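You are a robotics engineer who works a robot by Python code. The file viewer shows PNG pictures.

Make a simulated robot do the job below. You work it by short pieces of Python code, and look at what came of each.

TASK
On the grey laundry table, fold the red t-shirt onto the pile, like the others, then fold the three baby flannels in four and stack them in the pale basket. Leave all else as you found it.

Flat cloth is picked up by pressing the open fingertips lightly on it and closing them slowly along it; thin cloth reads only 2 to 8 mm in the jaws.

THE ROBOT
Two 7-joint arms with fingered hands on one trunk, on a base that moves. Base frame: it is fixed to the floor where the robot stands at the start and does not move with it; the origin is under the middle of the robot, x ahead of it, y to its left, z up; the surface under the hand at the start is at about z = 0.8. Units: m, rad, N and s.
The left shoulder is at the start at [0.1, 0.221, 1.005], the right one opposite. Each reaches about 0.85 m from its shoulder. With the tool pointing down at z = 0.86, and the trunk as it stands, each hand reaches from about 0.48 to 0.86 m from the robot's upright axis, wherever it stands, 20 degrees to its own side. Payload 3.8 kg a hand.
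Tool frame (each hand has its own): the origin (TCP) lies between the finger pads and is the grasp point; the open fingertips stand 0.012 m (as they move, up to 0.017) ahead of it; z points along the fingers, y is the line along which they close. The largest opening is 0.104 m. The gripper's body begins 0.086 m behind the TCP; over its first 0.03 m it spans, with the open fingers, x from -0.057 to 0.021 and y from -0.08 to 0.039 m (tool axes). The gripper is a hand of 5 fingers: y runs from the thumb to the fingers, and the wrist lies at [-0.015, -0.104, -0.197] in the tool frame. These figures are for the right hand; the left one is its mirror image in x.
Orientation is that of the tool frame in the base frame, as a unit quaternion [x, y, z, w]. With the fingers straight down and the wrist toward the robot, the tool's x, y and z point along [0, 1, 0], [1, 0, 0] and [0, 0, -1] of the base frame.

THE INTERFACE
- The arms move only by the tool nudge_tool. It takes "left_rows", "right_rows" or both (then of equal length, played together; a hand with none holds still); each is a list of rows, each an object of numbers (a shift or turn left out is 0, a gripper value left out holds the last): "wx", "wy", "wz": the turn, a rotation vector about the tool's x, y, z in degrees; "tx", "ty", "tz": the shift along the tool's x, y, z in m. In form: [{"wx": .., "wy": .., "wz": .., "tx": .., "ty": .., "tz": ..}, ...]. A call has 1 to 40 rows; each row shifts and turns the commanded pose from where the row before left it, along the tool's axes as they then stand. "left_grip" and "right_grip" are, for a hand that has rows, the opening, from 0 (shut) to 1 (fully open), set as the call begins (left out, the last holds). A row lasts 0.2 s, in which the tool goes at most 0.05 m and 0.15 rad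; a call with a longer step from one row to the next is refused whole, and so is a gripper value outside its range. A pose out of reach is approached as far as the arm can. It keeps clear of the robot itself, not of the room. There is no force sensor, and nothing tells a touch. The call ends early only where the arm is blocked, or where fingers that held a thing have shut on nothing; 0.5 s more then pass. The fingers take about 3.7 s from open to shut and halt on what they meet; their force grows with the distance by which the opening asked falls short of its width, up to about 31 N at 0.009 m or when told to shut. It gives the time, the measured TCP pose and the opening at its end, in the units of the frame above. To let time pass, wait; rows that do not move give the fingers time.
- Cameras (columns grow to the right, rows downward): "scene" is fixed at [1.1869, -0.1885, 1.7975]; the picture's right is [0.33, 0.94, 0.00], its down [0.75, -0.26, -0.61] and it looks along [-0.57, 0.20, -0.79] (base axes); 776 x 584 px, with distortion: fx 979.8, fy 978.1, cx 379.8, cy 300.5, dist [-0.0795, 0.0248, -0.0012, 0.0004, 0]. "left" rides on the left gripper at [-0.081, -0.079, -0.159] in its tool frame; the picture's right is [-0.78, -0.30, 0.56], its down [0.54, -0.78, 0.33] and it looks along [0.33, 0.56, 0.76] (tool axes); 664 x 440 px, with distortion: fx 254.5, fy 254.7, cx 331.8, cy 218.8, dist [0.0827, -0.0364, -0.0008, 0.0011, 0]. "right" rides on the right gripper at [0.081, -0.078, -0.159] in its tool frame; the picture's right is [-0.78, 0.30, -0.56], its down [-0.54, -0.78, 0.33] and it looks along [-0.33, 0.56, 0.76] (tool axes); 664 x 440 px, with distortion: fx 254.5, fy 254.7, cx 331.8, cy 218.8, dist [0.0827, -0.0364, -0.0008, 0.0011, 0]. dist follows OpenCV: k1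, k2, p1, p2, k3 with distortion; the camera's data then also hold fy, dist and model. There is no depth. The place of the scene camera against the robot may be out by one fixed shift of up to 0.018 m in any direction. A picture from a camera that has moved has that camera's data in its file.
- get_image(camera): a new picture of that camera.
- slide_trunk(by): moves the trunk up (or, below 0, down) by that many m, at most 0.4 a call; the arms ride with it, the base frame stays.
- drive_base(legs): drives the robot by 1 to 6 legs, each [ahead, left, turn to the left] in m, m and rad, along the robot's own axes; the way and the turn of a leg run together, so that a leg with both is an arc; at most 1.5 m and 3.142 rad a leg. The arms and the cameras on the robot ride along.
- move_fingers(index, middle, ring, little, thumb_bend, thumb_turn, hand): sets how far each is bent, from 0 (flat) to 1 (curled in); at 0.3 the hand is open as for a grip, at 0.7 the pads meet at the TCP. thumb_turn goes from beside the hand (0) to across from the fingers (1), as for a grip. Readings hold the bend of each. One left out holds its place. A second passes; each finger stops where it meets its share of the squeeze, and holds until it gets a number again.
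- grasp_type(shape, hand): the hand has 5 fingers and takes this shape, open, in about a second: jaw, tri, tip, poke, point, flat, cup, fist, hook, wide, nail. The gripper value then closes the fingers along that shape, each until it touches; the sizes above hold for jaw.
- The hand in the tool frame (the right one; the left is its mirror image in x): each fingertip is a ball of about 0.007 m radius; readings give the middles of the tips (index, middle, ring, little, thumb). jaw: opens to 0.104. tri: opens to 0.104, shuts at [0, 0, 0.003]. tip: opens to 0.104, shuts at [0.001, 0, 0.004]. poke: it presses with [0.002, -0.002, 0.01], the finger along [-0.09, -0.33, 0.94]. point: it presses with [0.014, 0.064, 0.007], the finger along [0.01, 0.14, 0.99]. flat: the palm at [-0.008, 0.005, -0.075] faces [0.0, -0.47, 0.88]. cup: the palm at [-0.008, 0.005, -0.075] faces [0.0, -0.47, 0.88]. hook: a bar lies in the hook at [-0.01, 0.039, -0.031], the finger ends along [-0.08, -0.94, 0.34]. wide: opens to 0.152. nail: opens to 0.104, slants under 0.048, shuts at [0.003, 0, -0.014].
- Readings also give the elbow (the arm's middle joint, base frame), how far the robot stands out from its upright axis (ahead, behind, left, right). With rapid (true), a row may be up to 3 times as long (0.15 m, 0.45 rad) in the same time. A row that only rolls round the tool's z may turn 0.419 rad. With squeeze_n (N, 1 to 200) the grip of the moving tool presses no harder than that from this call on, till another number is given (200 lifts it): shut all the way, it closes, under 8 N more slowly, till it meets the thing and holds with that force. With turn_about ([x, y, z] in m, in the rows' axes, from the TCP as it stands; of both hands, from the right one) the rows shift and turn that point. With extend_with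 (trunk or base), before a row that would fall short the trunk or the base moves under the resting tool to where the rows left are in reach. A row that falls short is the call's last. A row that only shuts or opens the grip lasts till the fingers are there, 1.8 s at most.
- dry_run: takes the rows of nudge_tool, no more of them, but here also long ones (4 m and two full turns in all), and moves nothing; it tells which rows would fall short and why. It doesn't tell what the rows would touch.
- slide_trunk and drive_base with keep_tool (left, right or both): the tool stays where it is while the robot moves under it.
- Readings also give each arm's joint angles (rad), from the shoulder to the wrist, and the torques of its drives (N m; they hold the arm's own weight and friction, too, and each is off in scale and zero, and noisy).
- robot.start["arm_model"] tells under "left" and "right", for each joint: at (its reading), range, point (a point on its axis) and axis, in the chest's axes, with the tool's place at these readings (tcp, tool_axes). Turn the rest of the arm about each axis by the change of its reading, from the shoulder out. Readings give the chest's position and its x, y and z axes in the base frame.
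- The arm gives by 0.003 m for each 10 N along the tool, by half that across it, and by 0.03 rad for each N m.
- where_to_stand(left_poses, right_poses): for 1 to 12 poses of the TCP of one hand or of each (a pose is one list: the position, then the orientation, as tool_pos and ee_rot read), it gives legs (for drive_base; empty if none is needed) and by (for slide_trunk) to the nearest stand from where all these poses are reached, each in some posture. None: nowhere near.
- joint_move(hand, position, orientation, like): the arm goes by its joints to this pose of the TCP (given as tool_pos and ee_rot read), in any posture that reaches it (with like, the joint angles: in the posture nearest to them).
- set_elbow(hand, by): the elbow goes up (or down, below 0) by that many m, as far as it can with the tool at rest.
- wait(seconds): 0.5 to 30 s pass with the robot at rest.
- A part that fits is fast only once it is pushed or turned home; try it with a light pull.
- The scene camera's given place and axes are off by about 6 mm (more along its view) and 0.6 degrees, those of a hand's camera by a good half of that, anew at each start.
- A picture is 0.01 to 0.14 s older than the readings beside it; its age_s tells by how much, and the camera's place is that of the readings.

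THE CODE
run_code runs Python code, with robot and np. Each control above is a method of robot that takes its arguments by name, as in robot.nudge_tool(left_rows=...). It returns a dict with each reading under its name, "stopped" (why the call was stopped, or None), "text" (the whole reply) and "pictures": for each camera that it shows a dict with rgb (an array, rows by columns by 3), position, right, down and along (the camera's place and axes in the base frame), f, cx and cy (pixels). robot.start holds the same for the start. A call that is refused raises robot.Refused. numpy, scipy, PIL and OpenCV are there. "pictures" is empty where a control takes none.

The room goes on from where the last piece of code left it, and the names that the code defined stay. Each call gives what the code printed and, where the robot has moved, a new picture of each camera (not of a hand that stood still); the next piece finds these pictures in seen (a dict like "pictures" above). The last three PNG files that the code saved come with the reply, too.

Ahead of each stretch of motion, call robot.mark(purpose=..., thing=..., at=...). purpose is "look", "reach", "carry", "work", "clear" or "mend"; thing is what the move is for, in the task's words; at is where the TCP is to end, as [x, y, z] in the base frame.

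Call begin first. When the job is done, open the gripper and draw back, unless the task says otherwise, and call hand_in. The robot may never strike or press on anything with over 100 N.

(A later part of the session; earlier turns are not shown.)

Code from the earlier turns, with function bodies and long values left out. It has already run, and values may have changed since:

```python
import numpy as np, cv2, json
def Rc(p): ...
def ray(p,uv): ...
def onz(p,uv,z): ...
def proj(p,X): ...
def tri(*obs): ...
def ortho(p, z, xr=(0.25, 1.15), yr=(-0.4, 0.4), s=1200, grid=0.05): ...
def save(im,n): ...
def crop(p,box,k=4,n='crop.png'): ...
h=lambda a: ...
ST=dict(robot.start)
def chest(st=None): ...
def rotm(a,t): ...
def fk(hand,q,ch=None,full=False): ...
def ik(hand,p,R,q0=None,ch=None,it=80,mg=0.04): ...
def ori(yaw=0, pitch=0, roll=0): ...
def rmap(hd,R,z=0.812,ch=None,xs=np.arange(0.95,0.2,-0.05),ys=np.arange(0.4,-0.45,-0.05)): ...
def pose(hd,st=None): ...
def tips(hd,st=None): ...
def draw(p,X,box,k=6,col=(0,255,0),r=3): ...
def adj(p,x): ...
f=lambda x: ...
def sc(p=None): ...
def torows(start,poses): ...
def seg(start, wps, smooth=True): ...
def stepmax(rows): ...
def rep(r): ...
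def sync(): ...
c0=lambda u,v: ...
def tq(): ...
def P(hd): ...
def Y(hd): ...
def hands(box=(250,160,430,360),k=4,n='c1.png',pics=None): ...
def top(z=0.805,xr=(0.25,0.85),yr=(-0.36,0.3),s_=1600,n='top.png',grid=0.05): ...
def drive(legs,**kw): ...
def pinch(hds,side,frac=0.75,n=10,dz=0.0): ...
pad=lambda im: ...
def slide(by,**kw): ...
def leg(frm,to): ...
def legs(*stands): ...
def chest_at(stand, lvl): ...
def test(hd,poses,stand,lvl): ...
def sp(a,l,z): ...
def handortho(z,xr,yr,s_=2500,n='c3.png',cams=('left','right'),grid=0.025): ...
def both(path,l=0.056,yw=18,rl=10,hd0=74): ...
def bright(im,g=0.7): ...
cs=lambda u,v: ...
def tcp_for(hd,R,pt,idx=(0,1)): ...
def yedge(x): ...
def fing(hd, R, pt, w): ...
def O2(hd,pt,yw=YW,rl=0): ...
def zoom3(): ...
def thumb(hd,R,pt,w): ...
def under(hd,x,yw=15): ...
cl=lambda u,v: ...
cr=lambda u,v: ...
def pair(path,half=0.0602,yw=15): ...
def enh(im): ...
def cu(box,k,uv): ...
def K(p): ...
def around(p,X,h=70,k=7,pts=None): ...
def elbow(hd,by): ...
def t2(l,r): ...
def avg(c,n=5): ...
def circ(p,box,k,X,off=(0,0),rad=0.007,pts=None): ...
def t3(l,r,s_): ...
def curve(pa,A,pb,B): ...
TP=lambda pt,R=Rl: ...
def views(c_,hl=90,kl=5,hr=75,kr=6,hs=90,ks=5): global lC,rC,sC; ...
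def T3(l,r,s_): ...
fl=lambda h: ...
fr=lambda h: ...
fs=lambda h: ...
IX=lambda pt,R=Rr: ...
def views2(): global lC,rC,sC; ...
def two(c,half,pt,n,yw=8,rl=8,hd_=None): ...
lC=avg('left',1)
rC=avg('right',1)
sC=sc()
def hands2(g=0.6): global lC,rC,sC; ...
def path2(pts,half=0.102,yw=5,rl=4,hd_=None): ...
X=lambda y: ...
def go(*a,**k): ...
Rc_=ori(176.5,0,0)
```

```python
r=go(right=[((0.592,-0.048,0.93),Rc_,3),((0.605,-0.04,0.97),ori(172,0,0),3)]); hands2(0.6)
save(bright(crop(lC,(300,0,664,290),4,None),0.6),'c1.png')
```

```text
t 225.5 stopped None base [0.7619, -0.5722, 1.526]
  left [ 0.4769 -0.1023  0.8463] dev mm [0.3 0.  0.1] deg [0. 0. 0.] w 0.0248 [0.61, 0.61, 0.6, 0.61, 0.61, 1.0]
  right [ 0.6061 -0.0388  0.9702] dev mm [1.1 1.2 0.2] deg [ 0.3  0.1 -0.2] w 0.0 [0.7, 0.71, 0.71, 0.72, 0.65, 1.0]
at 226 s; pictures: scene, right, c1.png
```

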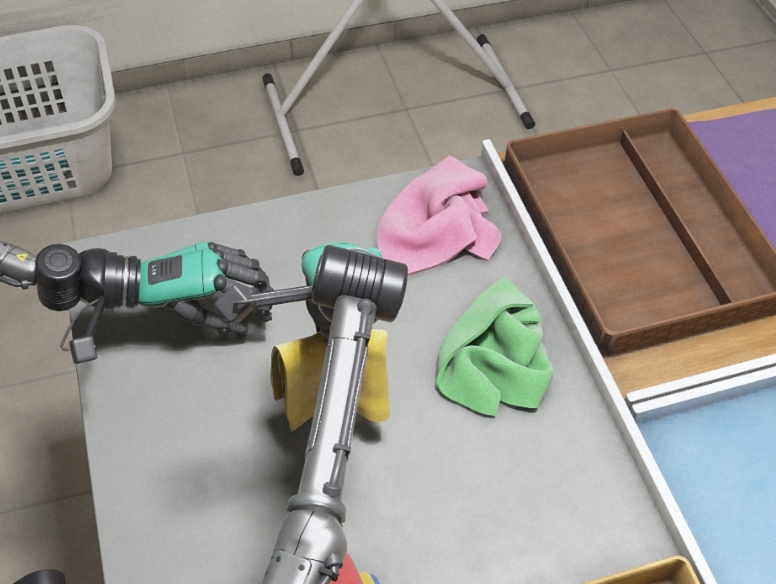

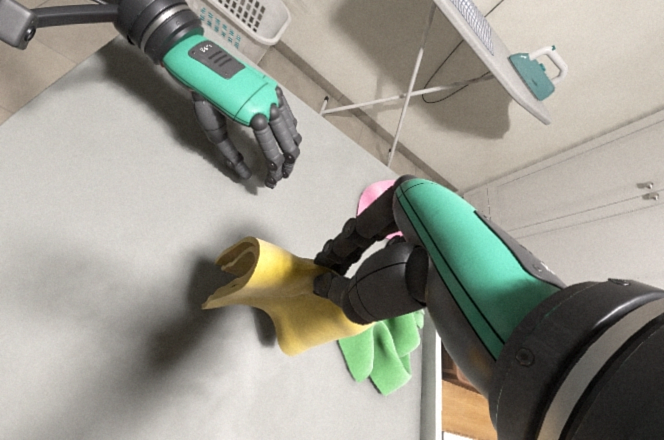

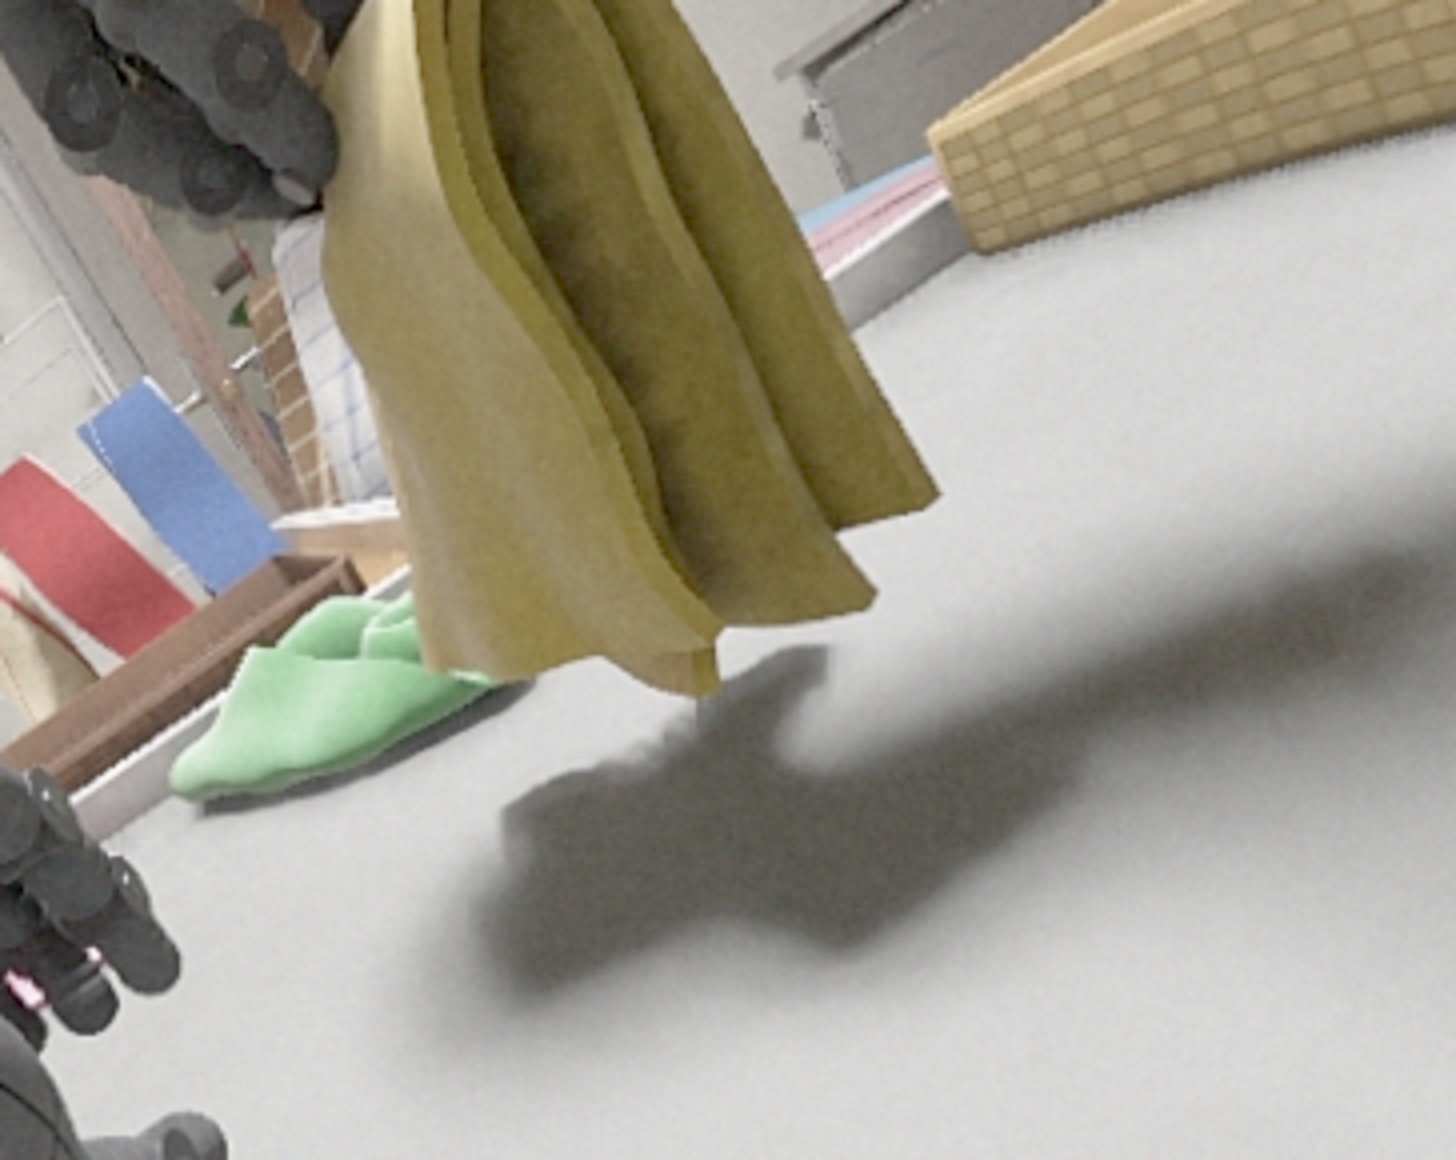

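```python
p,R=pose('right')
c=lambda h:cu((300,0),4,h)
for n,o in dict(outer=((lC,c((940,493))),(rC,(202,308)),(sC,(291,431))),).items():
    X_=tri(*o); print(n,X_,(R.T@(X_[0]-p)).round(3))
Rw=[((0.72,0.01,1.01),ori(145,2),4),((0.89,0.065,1.015),ori(112,3),5),((1.025,0.085,0.995),ori(87.4,0),5)]
Lw=[((0.485,-0.10,0.90),ori(78,32,-4),4),((0.57,-0.04,0.98),ori(64,18,-2),5),((0.66,0.02,1.0),ori(50,10),5)]
r=go(left=Lw,right=Rw,dry=True)
if 'every row is in reach' in r['text']:
    robot.mark(purpose='carry',thing='yellow flannel',at=[1.03,0.16,0.825])
    r=go(left=Lw,right=Rw); print(ST['left_elbow'],ST['right_elbow']); hands2(0.7)
```

```text
outer (array([ 0.6433, -0.0983,  0.8488]), [0.004, 0.0036, 0.0071]) [ 0.054 -0.046  0.121]
{'left_rows': array([0.031, 0.067]), 'right_rows': array([0.038, 0.118])}
left hand would fall short: row 1, 2, 3, 4 (row 1: joint 4 at its end (1 is at the shoulder); short by 0.008 m and 0.017 rad; another posture of the arm reaches the last pose; with extend_with the robot looks for a place from which the rows are in reach)
left fingertips at the last pose, as now bent (base frame): [[0.677, 0.031, 1.0], [0.664, 0.042, 1.0], [0.652, 0.053, 1.003], [0.64, 0.062, 1.017], [0.648, 0.005, 0.994]]
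right fingertips at the last pose, as now bent (base frame): [[1.02, 0.086, 0.991], [1.036, 0.087, 0.99], [1.054, 0.082, 0.994], [1.069, 0.084, 1.007], [1.025, 0.07, 0.992]]
at 227 s; pictures: scene
```

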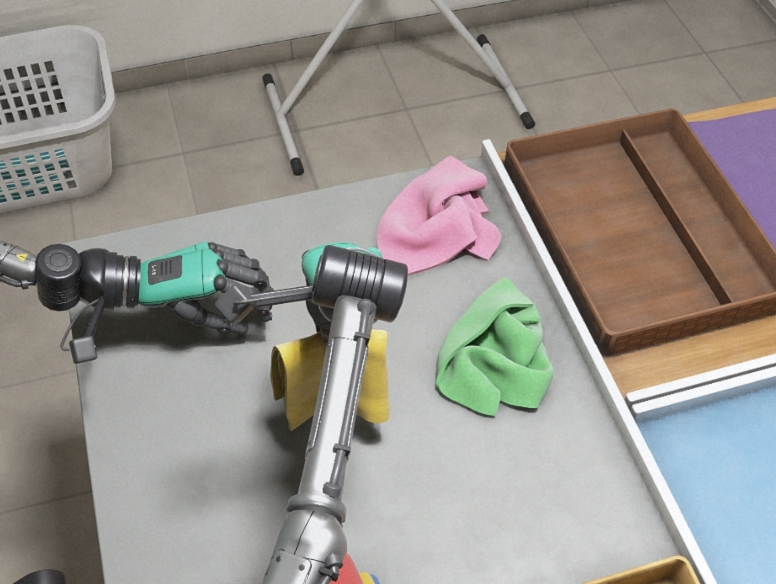

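```python
Lw=[((0.485,-0.06,0.89),ori(76,29,-4),4),((0.57,-0.01,0.97),ori(62,17,-2),5),((0.66,0.02,1.0),ori(50,10),5)]
r=go(left=Lw,right=Rw,dry=True)
if 'every row is in reach' in r['text']:
    robot.mark(purpose='carry',thing='yellow flannel',at=[1.03,0.16,0.825])
    r=go(left=Lw,right=Rw); print(ST['left_elbow'],ST['right_elbow']); hands2(0.7)
```

```text
{'left_rows': array([0.029, 0.063]), 'right_rows': array([0.038, 0.118])}
every row is in reach
left fingertips at the last pose, as now bent (base frame): [[0.677, 0.031, 1.0], [0.664, 0.042, 1.0], [0.652, 0.053, 1.003], [0.64, 0.062, 1.017], [0.648, 0.005, 0.994]]
right fingertips at the last pose, as now bent (base frame): [[1.02, 0.086, 0.991], [1.036, 0.087, 0.99], [1.054, 0.082, 0.994], [1.069, 0.084, 1.007], [1.025, 0.07, 0.992]]
t 230.6 stopped None base [0.7619, -0.5722, 1.526]
  left [0.6598 0.0198 1.0006] dev mm [-0.2 -0.2  0.6] deg [-0.2 -0.2 -0.1] w 0.0248 [0.61, 0.61, 0.6, 0.61, 0.61, 1.0]
  right [1.0262 0.0838 0.9955] dev mm [ 1.2 -1.2  0.5] deg [ 0.3 -0.  -0. ] w 0.0 [0.71, 0.7, 0.71, 0.72, 0.66, 1.0]
[0.349, -0.2658, 1.0111] [1.181, -0.318, 1.1798]
at 231 s; pictures: scene, right, left
```

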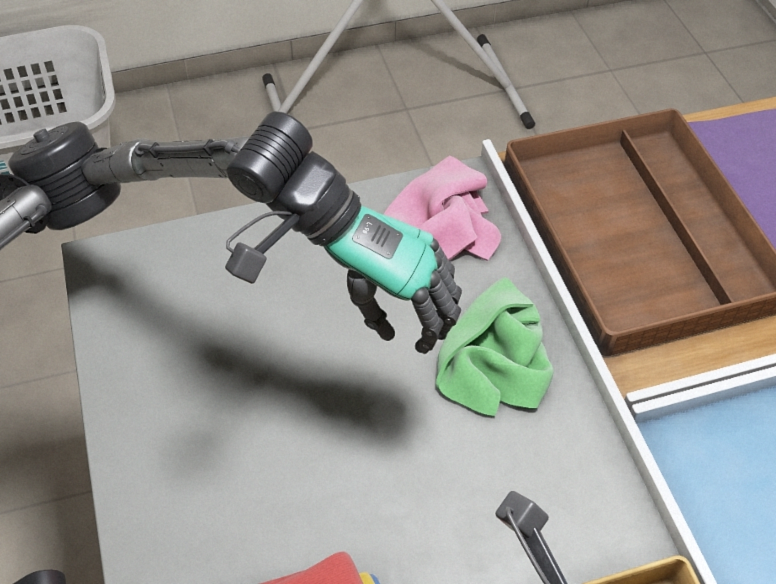

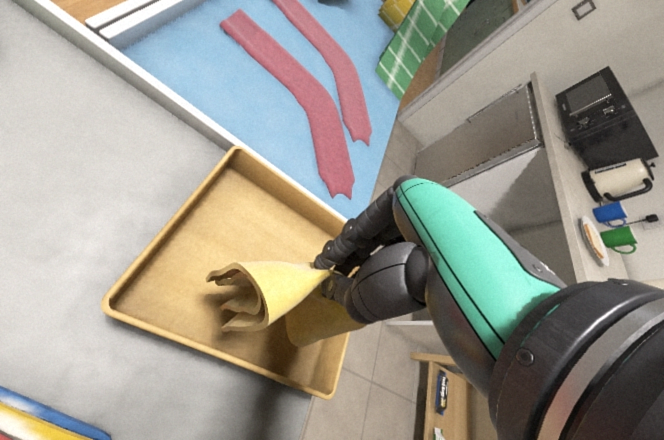

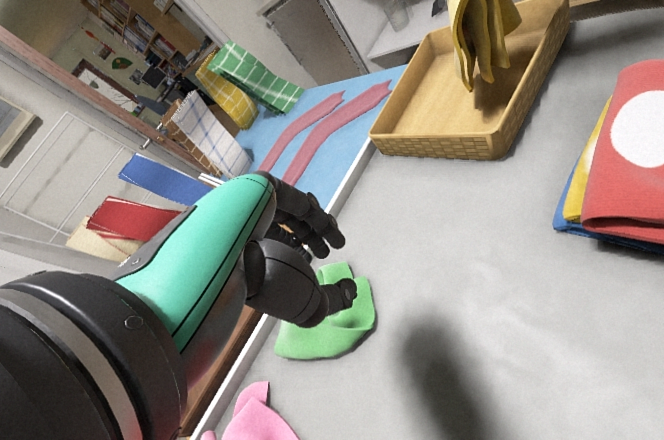

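```python
lC=avg('left',1); rC=avg('right',1)
save(np.hstack([bright(crop(lC,(410,0,570,170),6,None),0.7),bright(crop(rC,(190,220,370,390),6,None),0.7)]),'c2.png')
save(ortho(rC,0.855,(0.88,1.18),(-0.03,0.27),3000,0.025),'c3.png')
rim=onz(rC,[(233,146),(101,305),(331,401)],0.853); print(rim.round(4))
print(tri((rC,(101,305)),(lC,(497,133))),tri((rC,(233,146)),(lC,(369,133))))
```

```text
[[0.914  0.2362 0.853 ]
 [0.906  0.0205 0.853 ]
 [1.1552 0.0042 0.853 ]]
(array([0.9065, 0.0188, 0.8512]), [0.0019, 0.0019]) (array([0.915 , 0.23  , 0.8595]), [0.001, 0.001])
at 232 s; pictures: c3.png
```

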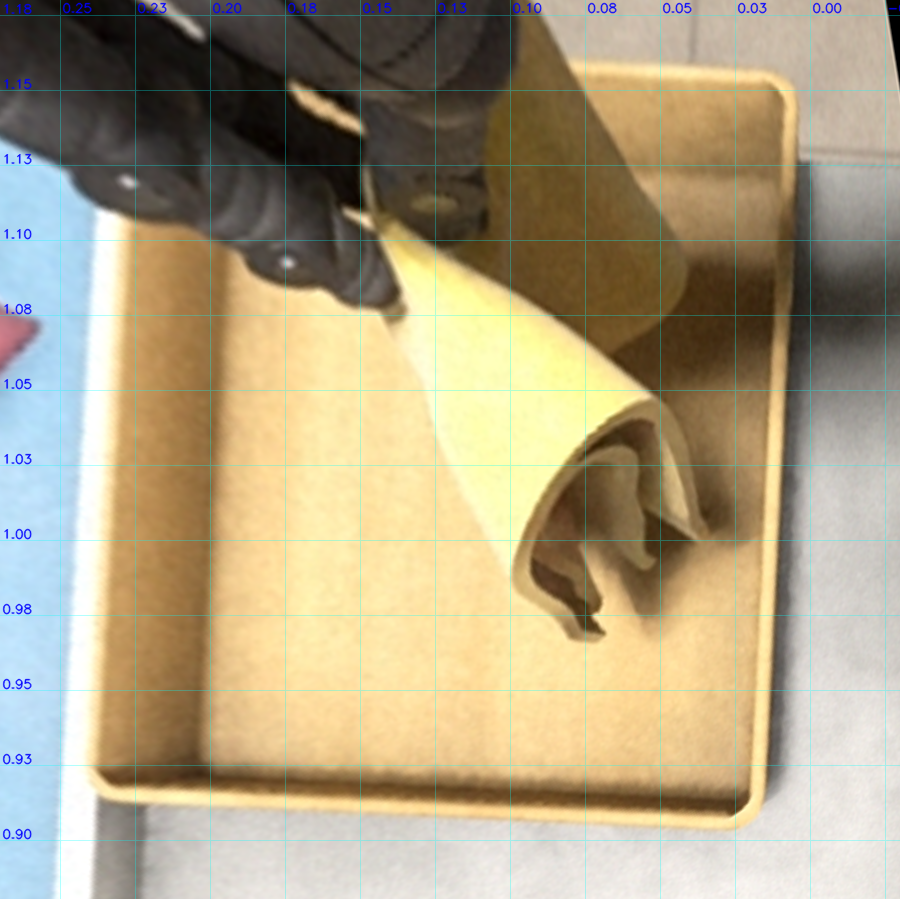

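```python
Rw=[((1.032,0.088,0.945),ori(87.4,0),3),((1.033,0.108,0.921),ori(87.4,0),2),((1.034,0.14,0.897),ori(87.4,-2),3),((1.035,0.166,0.866),ori(87.4,-4),3),((1.036,0.178,0.841),ori(87.4,-6),3)]
r=go(right=Rw,dry=True)
def basketviews(z=0.82):
    global lC,rC
    lC=avg('left',1); rC=avg('right',1)
    save(np.hstack([bright(around(lC,(1.03,0.12,0.83),80,6),0.7),bright(cv2.resize(rC['rgb'][120:440,100:420],None,fx=3,fy=3,interpolation=cv2.INTER_CUBIC),0.7)]),'c2.png')
    save(np.hstack([ortho(p_,z,(0.9,1.17),(0.0,0.25),2800,0.025) for p_ in(lC,rC)]),'c3.png')
if 'every row is in reach' in r['text']:
    r=go(right=Rw); print(ST['right_elbow']); tq(); basketviews()
```

```text
{'right_rows': array([0.019, 0.012])}
every row is in reach
right fingertips at the last pose, as now bent (base frame): [[1.031, 0.177, 0.839], [1.05, 0.18, 0.836], [1.065, 0.177, 0.841], [1.08, 0.178, 0.853], [1.043, 0.164, 0.841]]
t 235.4 stopped None base [0.7619, -0.5722, 1.526]
  left [0.6597 0.0197 1.0007] dev mm [-0.3 -0.3  0.7] deg [-0.1 -0.3 -0.1] w 0.0248 [0.61, 0.61, 0.6, 0.61, 0.61, 1.0]
  right [1.0371 0.1769 0.8434] dev mm [ 1.1 -1.1  2.4] deg [ 0.3 -0.1 -0. ] w 0.0 [0.71, 0.7, 0.71, 0.72, 0.66, 1.0]
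[1.102, -0.231, 1.086]
    left [13.62, 1.69, 6.82, 1.15, -0.12, 1.05, -0.02] tipz [0.9935 0.9933 0.9957 1.0109 0.9867]
    right [17.79, -0.65, 3.95, -2.21, -0.23, 0.51, -0.03] tipz [0.833  0.8308 0.8359 0.8481 0.836 ]
box (377, 5, 537, 165) k 6
at 235 s; pictures: scene, right, c2.png, c3.png
```

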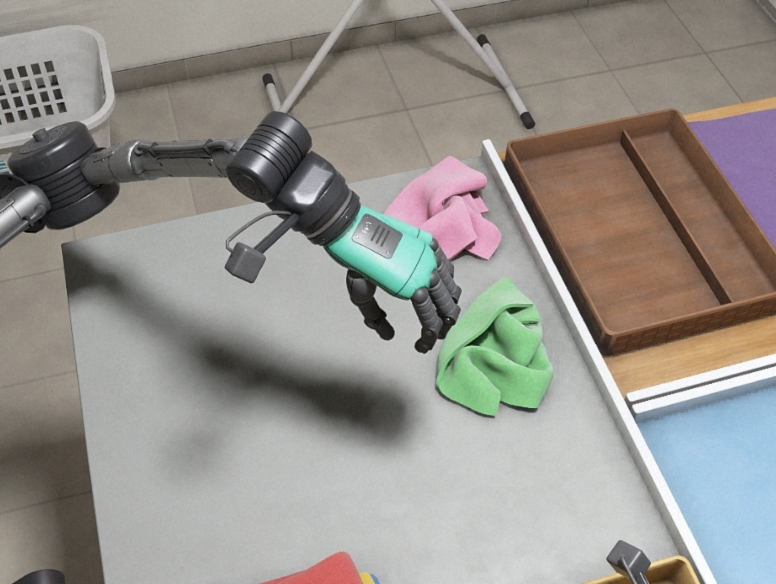

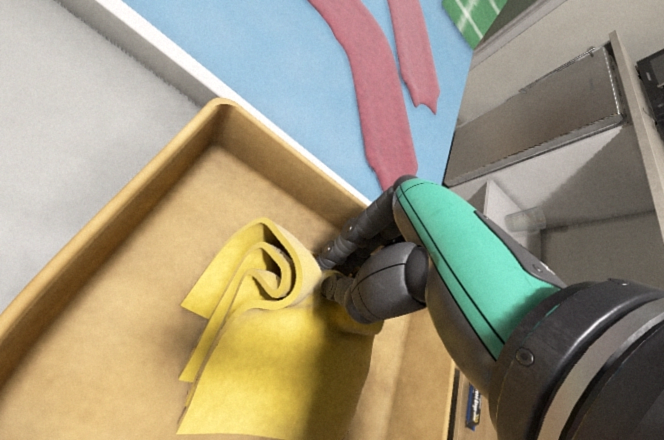

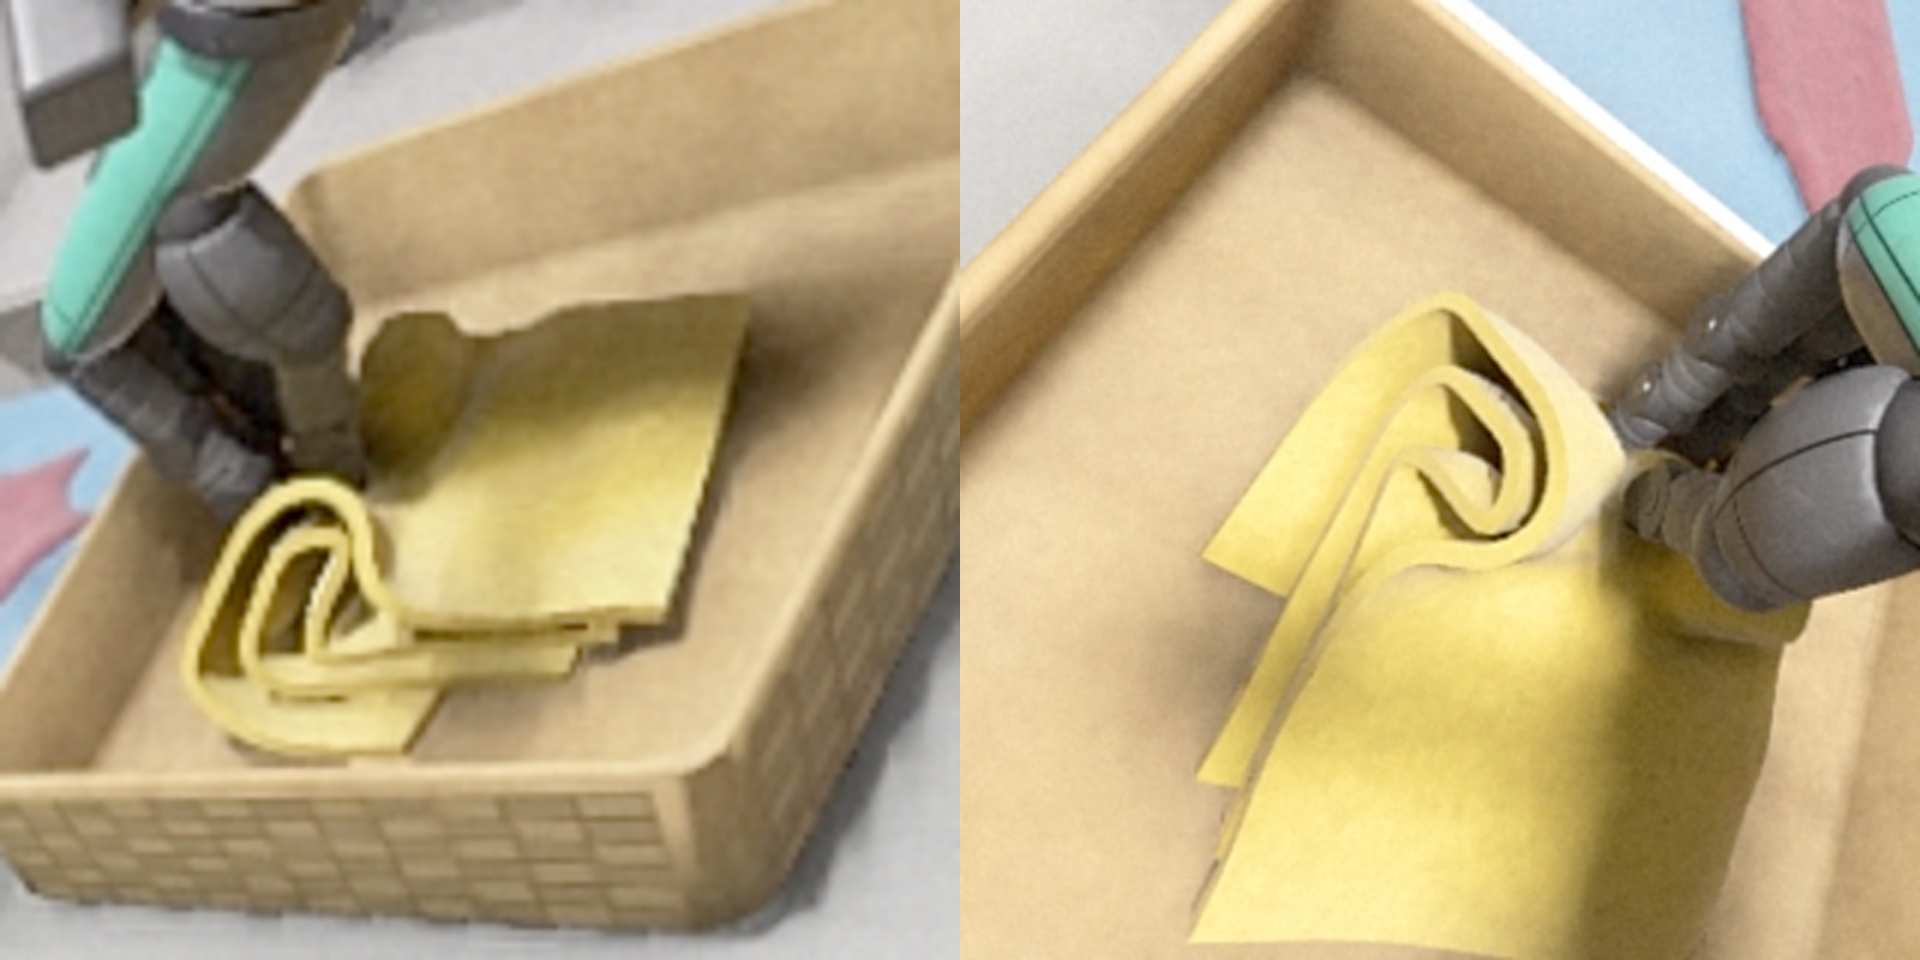

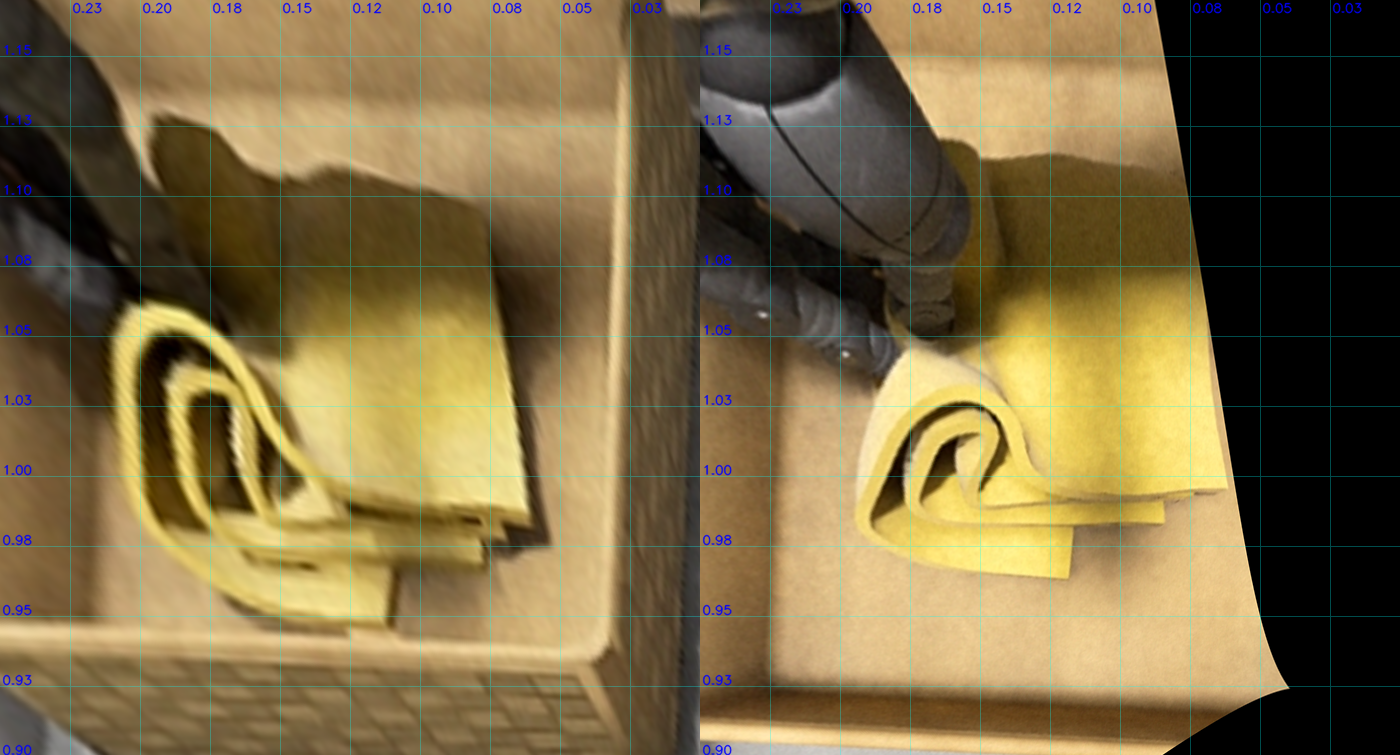

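```python
Rw=[((1.035,0.16,0.895),ori(87.4,2),3),((1.035,0.155,0.945),ori(87.4,22,2),4),((1.036,0.17,0.965),ori(87.4,50,4),4)]
r=go(right=Rw,dry=True)
if 'every row is in reach' in r['text']:
    robot.mark(purpose='mend',thing='yellow flannel',at=[1.033,0.08,0.868])
    r=go(right=Rw); print(ST['right_elbow'],ST['right_joint angles']); basketviews()
```

```text
{'right_rows': array([0.021, 0.122])}
every row is in reach
right fingertips at the last pose, as now bent (base frame): [[1.031, 0.171, 0.964], [1.05, 0.175, 0.965], [1.065, 0.17, 0.965], [1.08, 0.161, 0.973], [1.043, 0.162, 0.954]]
t 238.3 stopped None base [0.7619, -0.5722, 1.526]
  left [0.66   0.0202 1.0006] dev mm [0.  0.2 0.6] deg [-0.1 -0.3 -0.1] w 0.0248 [0.61, 0.61, 0.6, 0.61, 0.61, 1.0]
  right [1.0369 0.1694 0.9656] dev mm [ 0.9 -0.6  0.6] deg [ 0.1  0.2 -0.1] w 0.0 [0.7, 0.67, 0.71, 0.72, 0.67, 1.0]
[1.2242, -0.3269, 1.066] [1.943, 0.998, -1.831, 1.691, -0.108, -0.637, 1.838]
box (377, 5, 537, 165) k 6
at 239 s; pictures: scene, right, c2.png, c3.png
```

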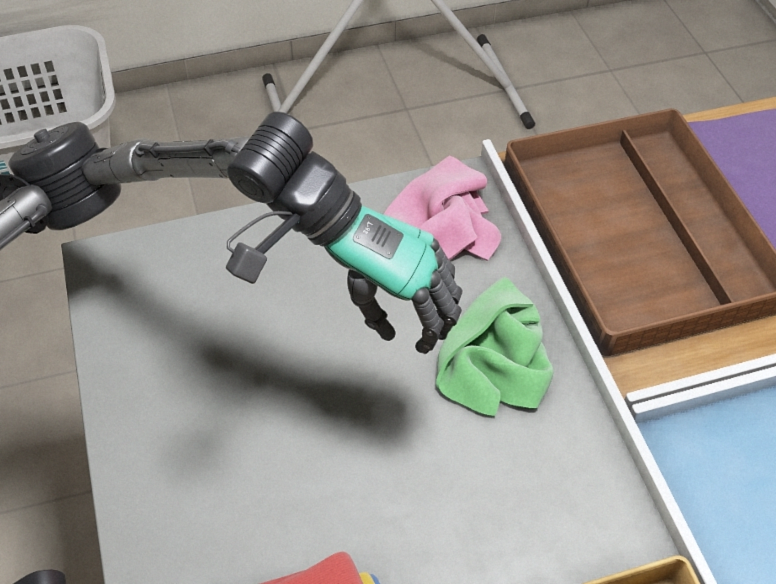

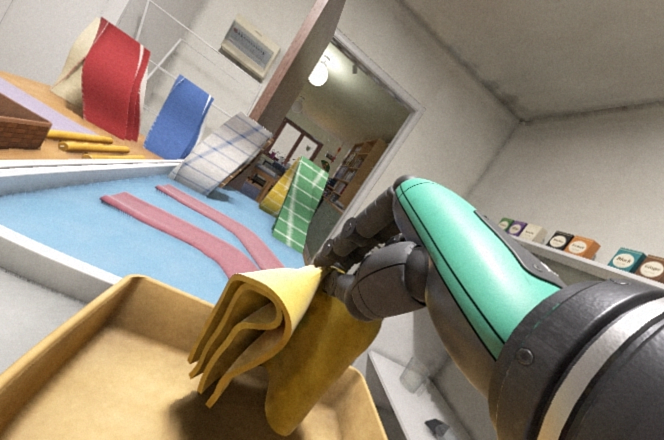

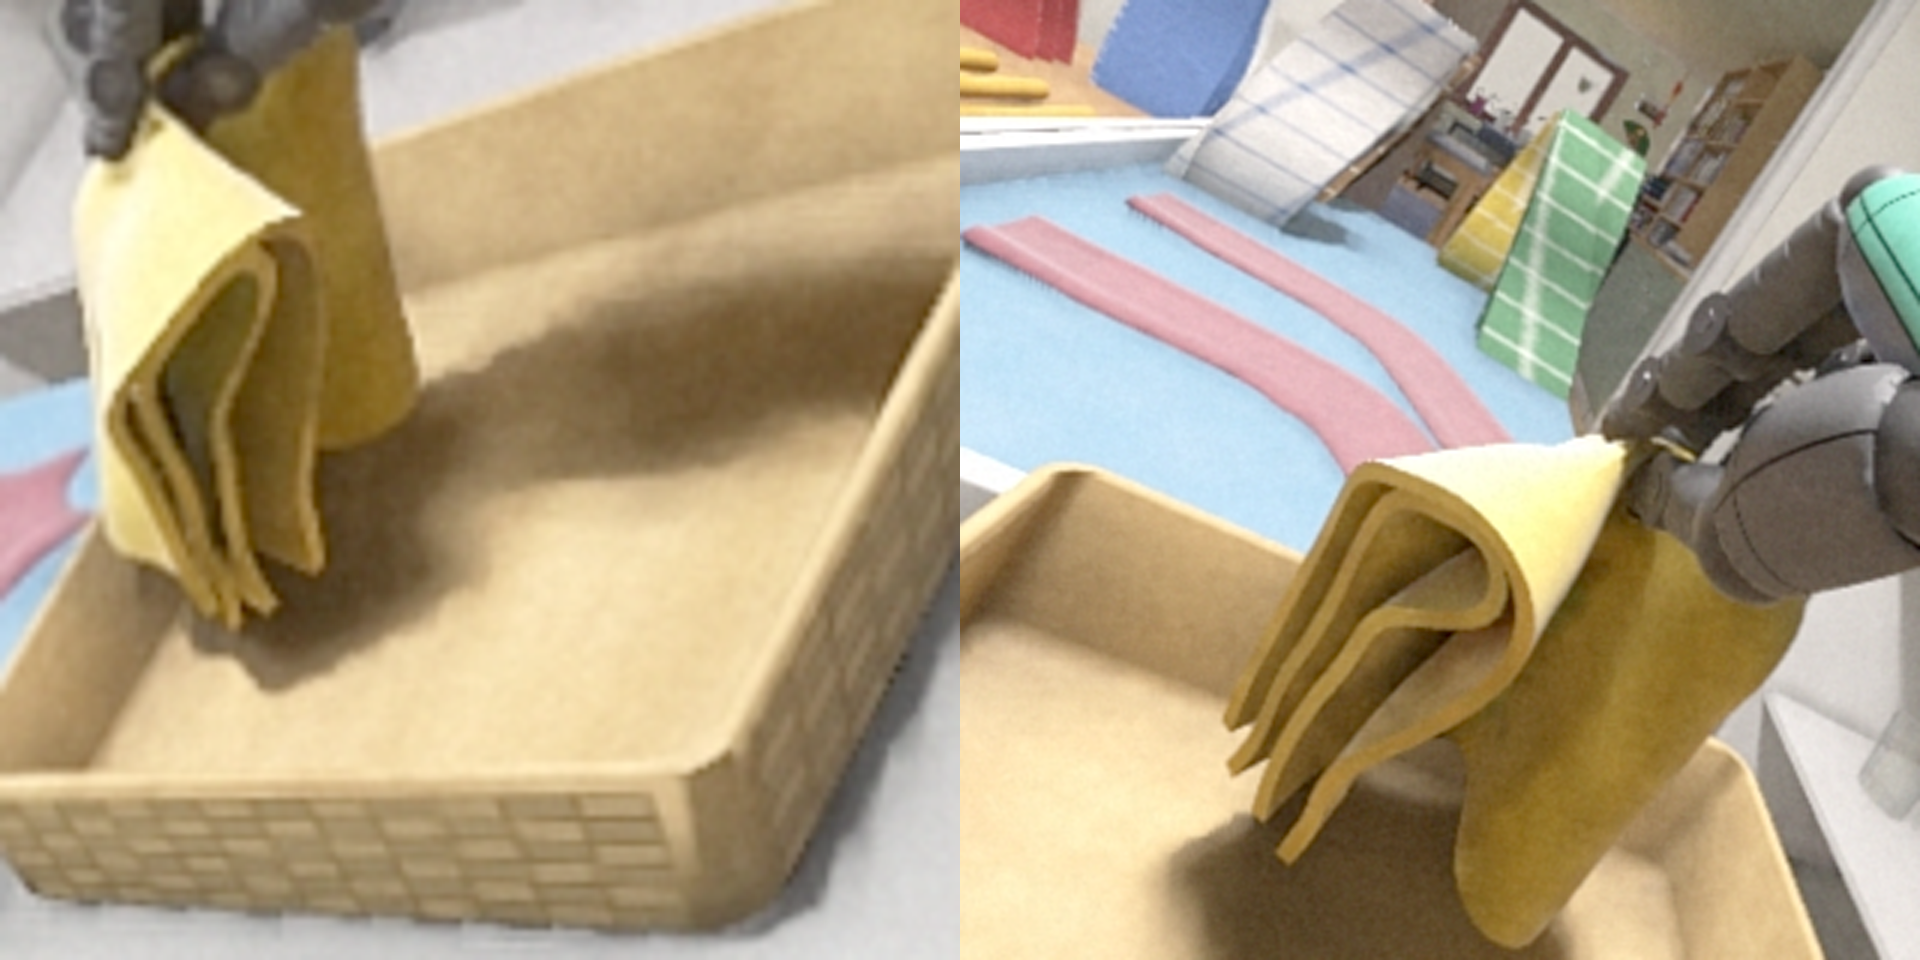

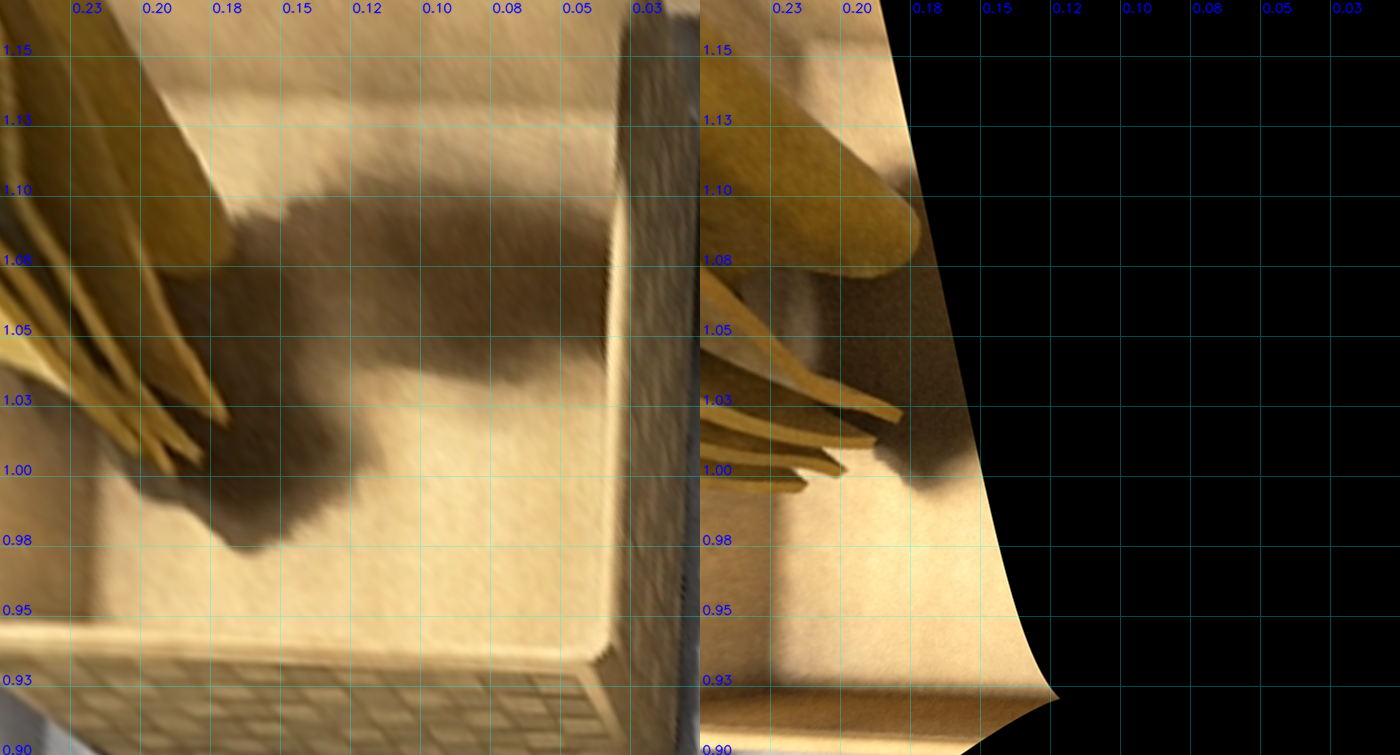

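```python
fl=lambda h:cu((377,5),6,h); fr=lambda h:cu((100,120),3,(h[0]-960,h[1]))
for l,r_ in[((315,570),(1285,860)),((270,607),(1262,820)),((235,625),(1232,772)),((212,610),(1228,725)),((410,410),(1520,945)),((330,448),(1457,870)),((300,218),(1530,610)),((112,410),(1362,470))]:
    print(tri((lC,fl(l)),(rC,fr(r_))))
print(tips('right').round(3))
```

```text
(array([1.0202, 0.1726, 0.8221]), [0.0028, 0.0028])
(array([1.0132, 0.1865, 0.8171]), [0.0028, 0.0028])
(array([0.9998, 0.1895, 0.8247]), [0.0031, 0.0031])
(array([0.9916, 0.1871, 0.8393]), [0.003, 0.003])
(array([1.0984, 0.1796, 0.8091]), [0.0024, 0.0024])
(array([1.0712, 0.1883, 0.8212]), [0.0001, 0.0001])
(array([1.023 , 0.1391, 0.9264]), [0.0028, 0.0028])
(array([0.983 , 0.1783, 0.9191]), [0.0038, 0.0038])
[[1.031 0.173 0.963]
 [1.05  0.179 0.966]
 [1.065 0.172 0.965]
 [1.08  0.162 0.973]
 [1.042 0.165 0.957]]
at 239 s; pictures: none, as the robot has not moved
```

```python
Rw=[((1.038,0.19,0.962),ori(87.4,22,2),4),((1.039,0.208,0.948),ori(87.4,0,0),4)]
r=go(right=Rw,dry=True)
if 'every row is in reach' in r['text']:
    r=go(right=Rw); print(ST['right_elbow'],ST['right_joint angles']); basketviews(0.825)
```

```text
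{'right_rows': array([0.006, 0.122])}
every row is in reach
right fingertips at the last pose, as now bent (base frame): [[1.034, 0.208, 0.945], [1.053, 0.213, 0.942], [1.068, 0.207, 0.948], [1.083, 0.207, 0.961], [1.045, 0.197, 0.947]]
t 240.9 stopped None base [0.762, -0.5722, 1.526]
  left [0.6606 0.0199 1.0006] dev mm [ 0.6 -0.1  0.6] deg [-0.1 -0.3 -0.1] w 0.0248 [0.61, 0.61, 0.6, 0.61, 0.61, 1.0]
  right [1.0404 0.2068 0.9486] dev mm [ 1.4 -1.2  0.6] deg [ 0.2  0.1 -0.1] w 0.0 [0.71, 0.69, 0.71, 0.72, 0.68, 1.0]
[1.0751, -0.2259, 1.1161] [2.086, 0.36, -1.922, 0.593, 1.772, -0.997, 0.246]
box (377, 5, 537, 165) k 6
at 241 s; pictures: scene, right, c2.png, c3.png
```

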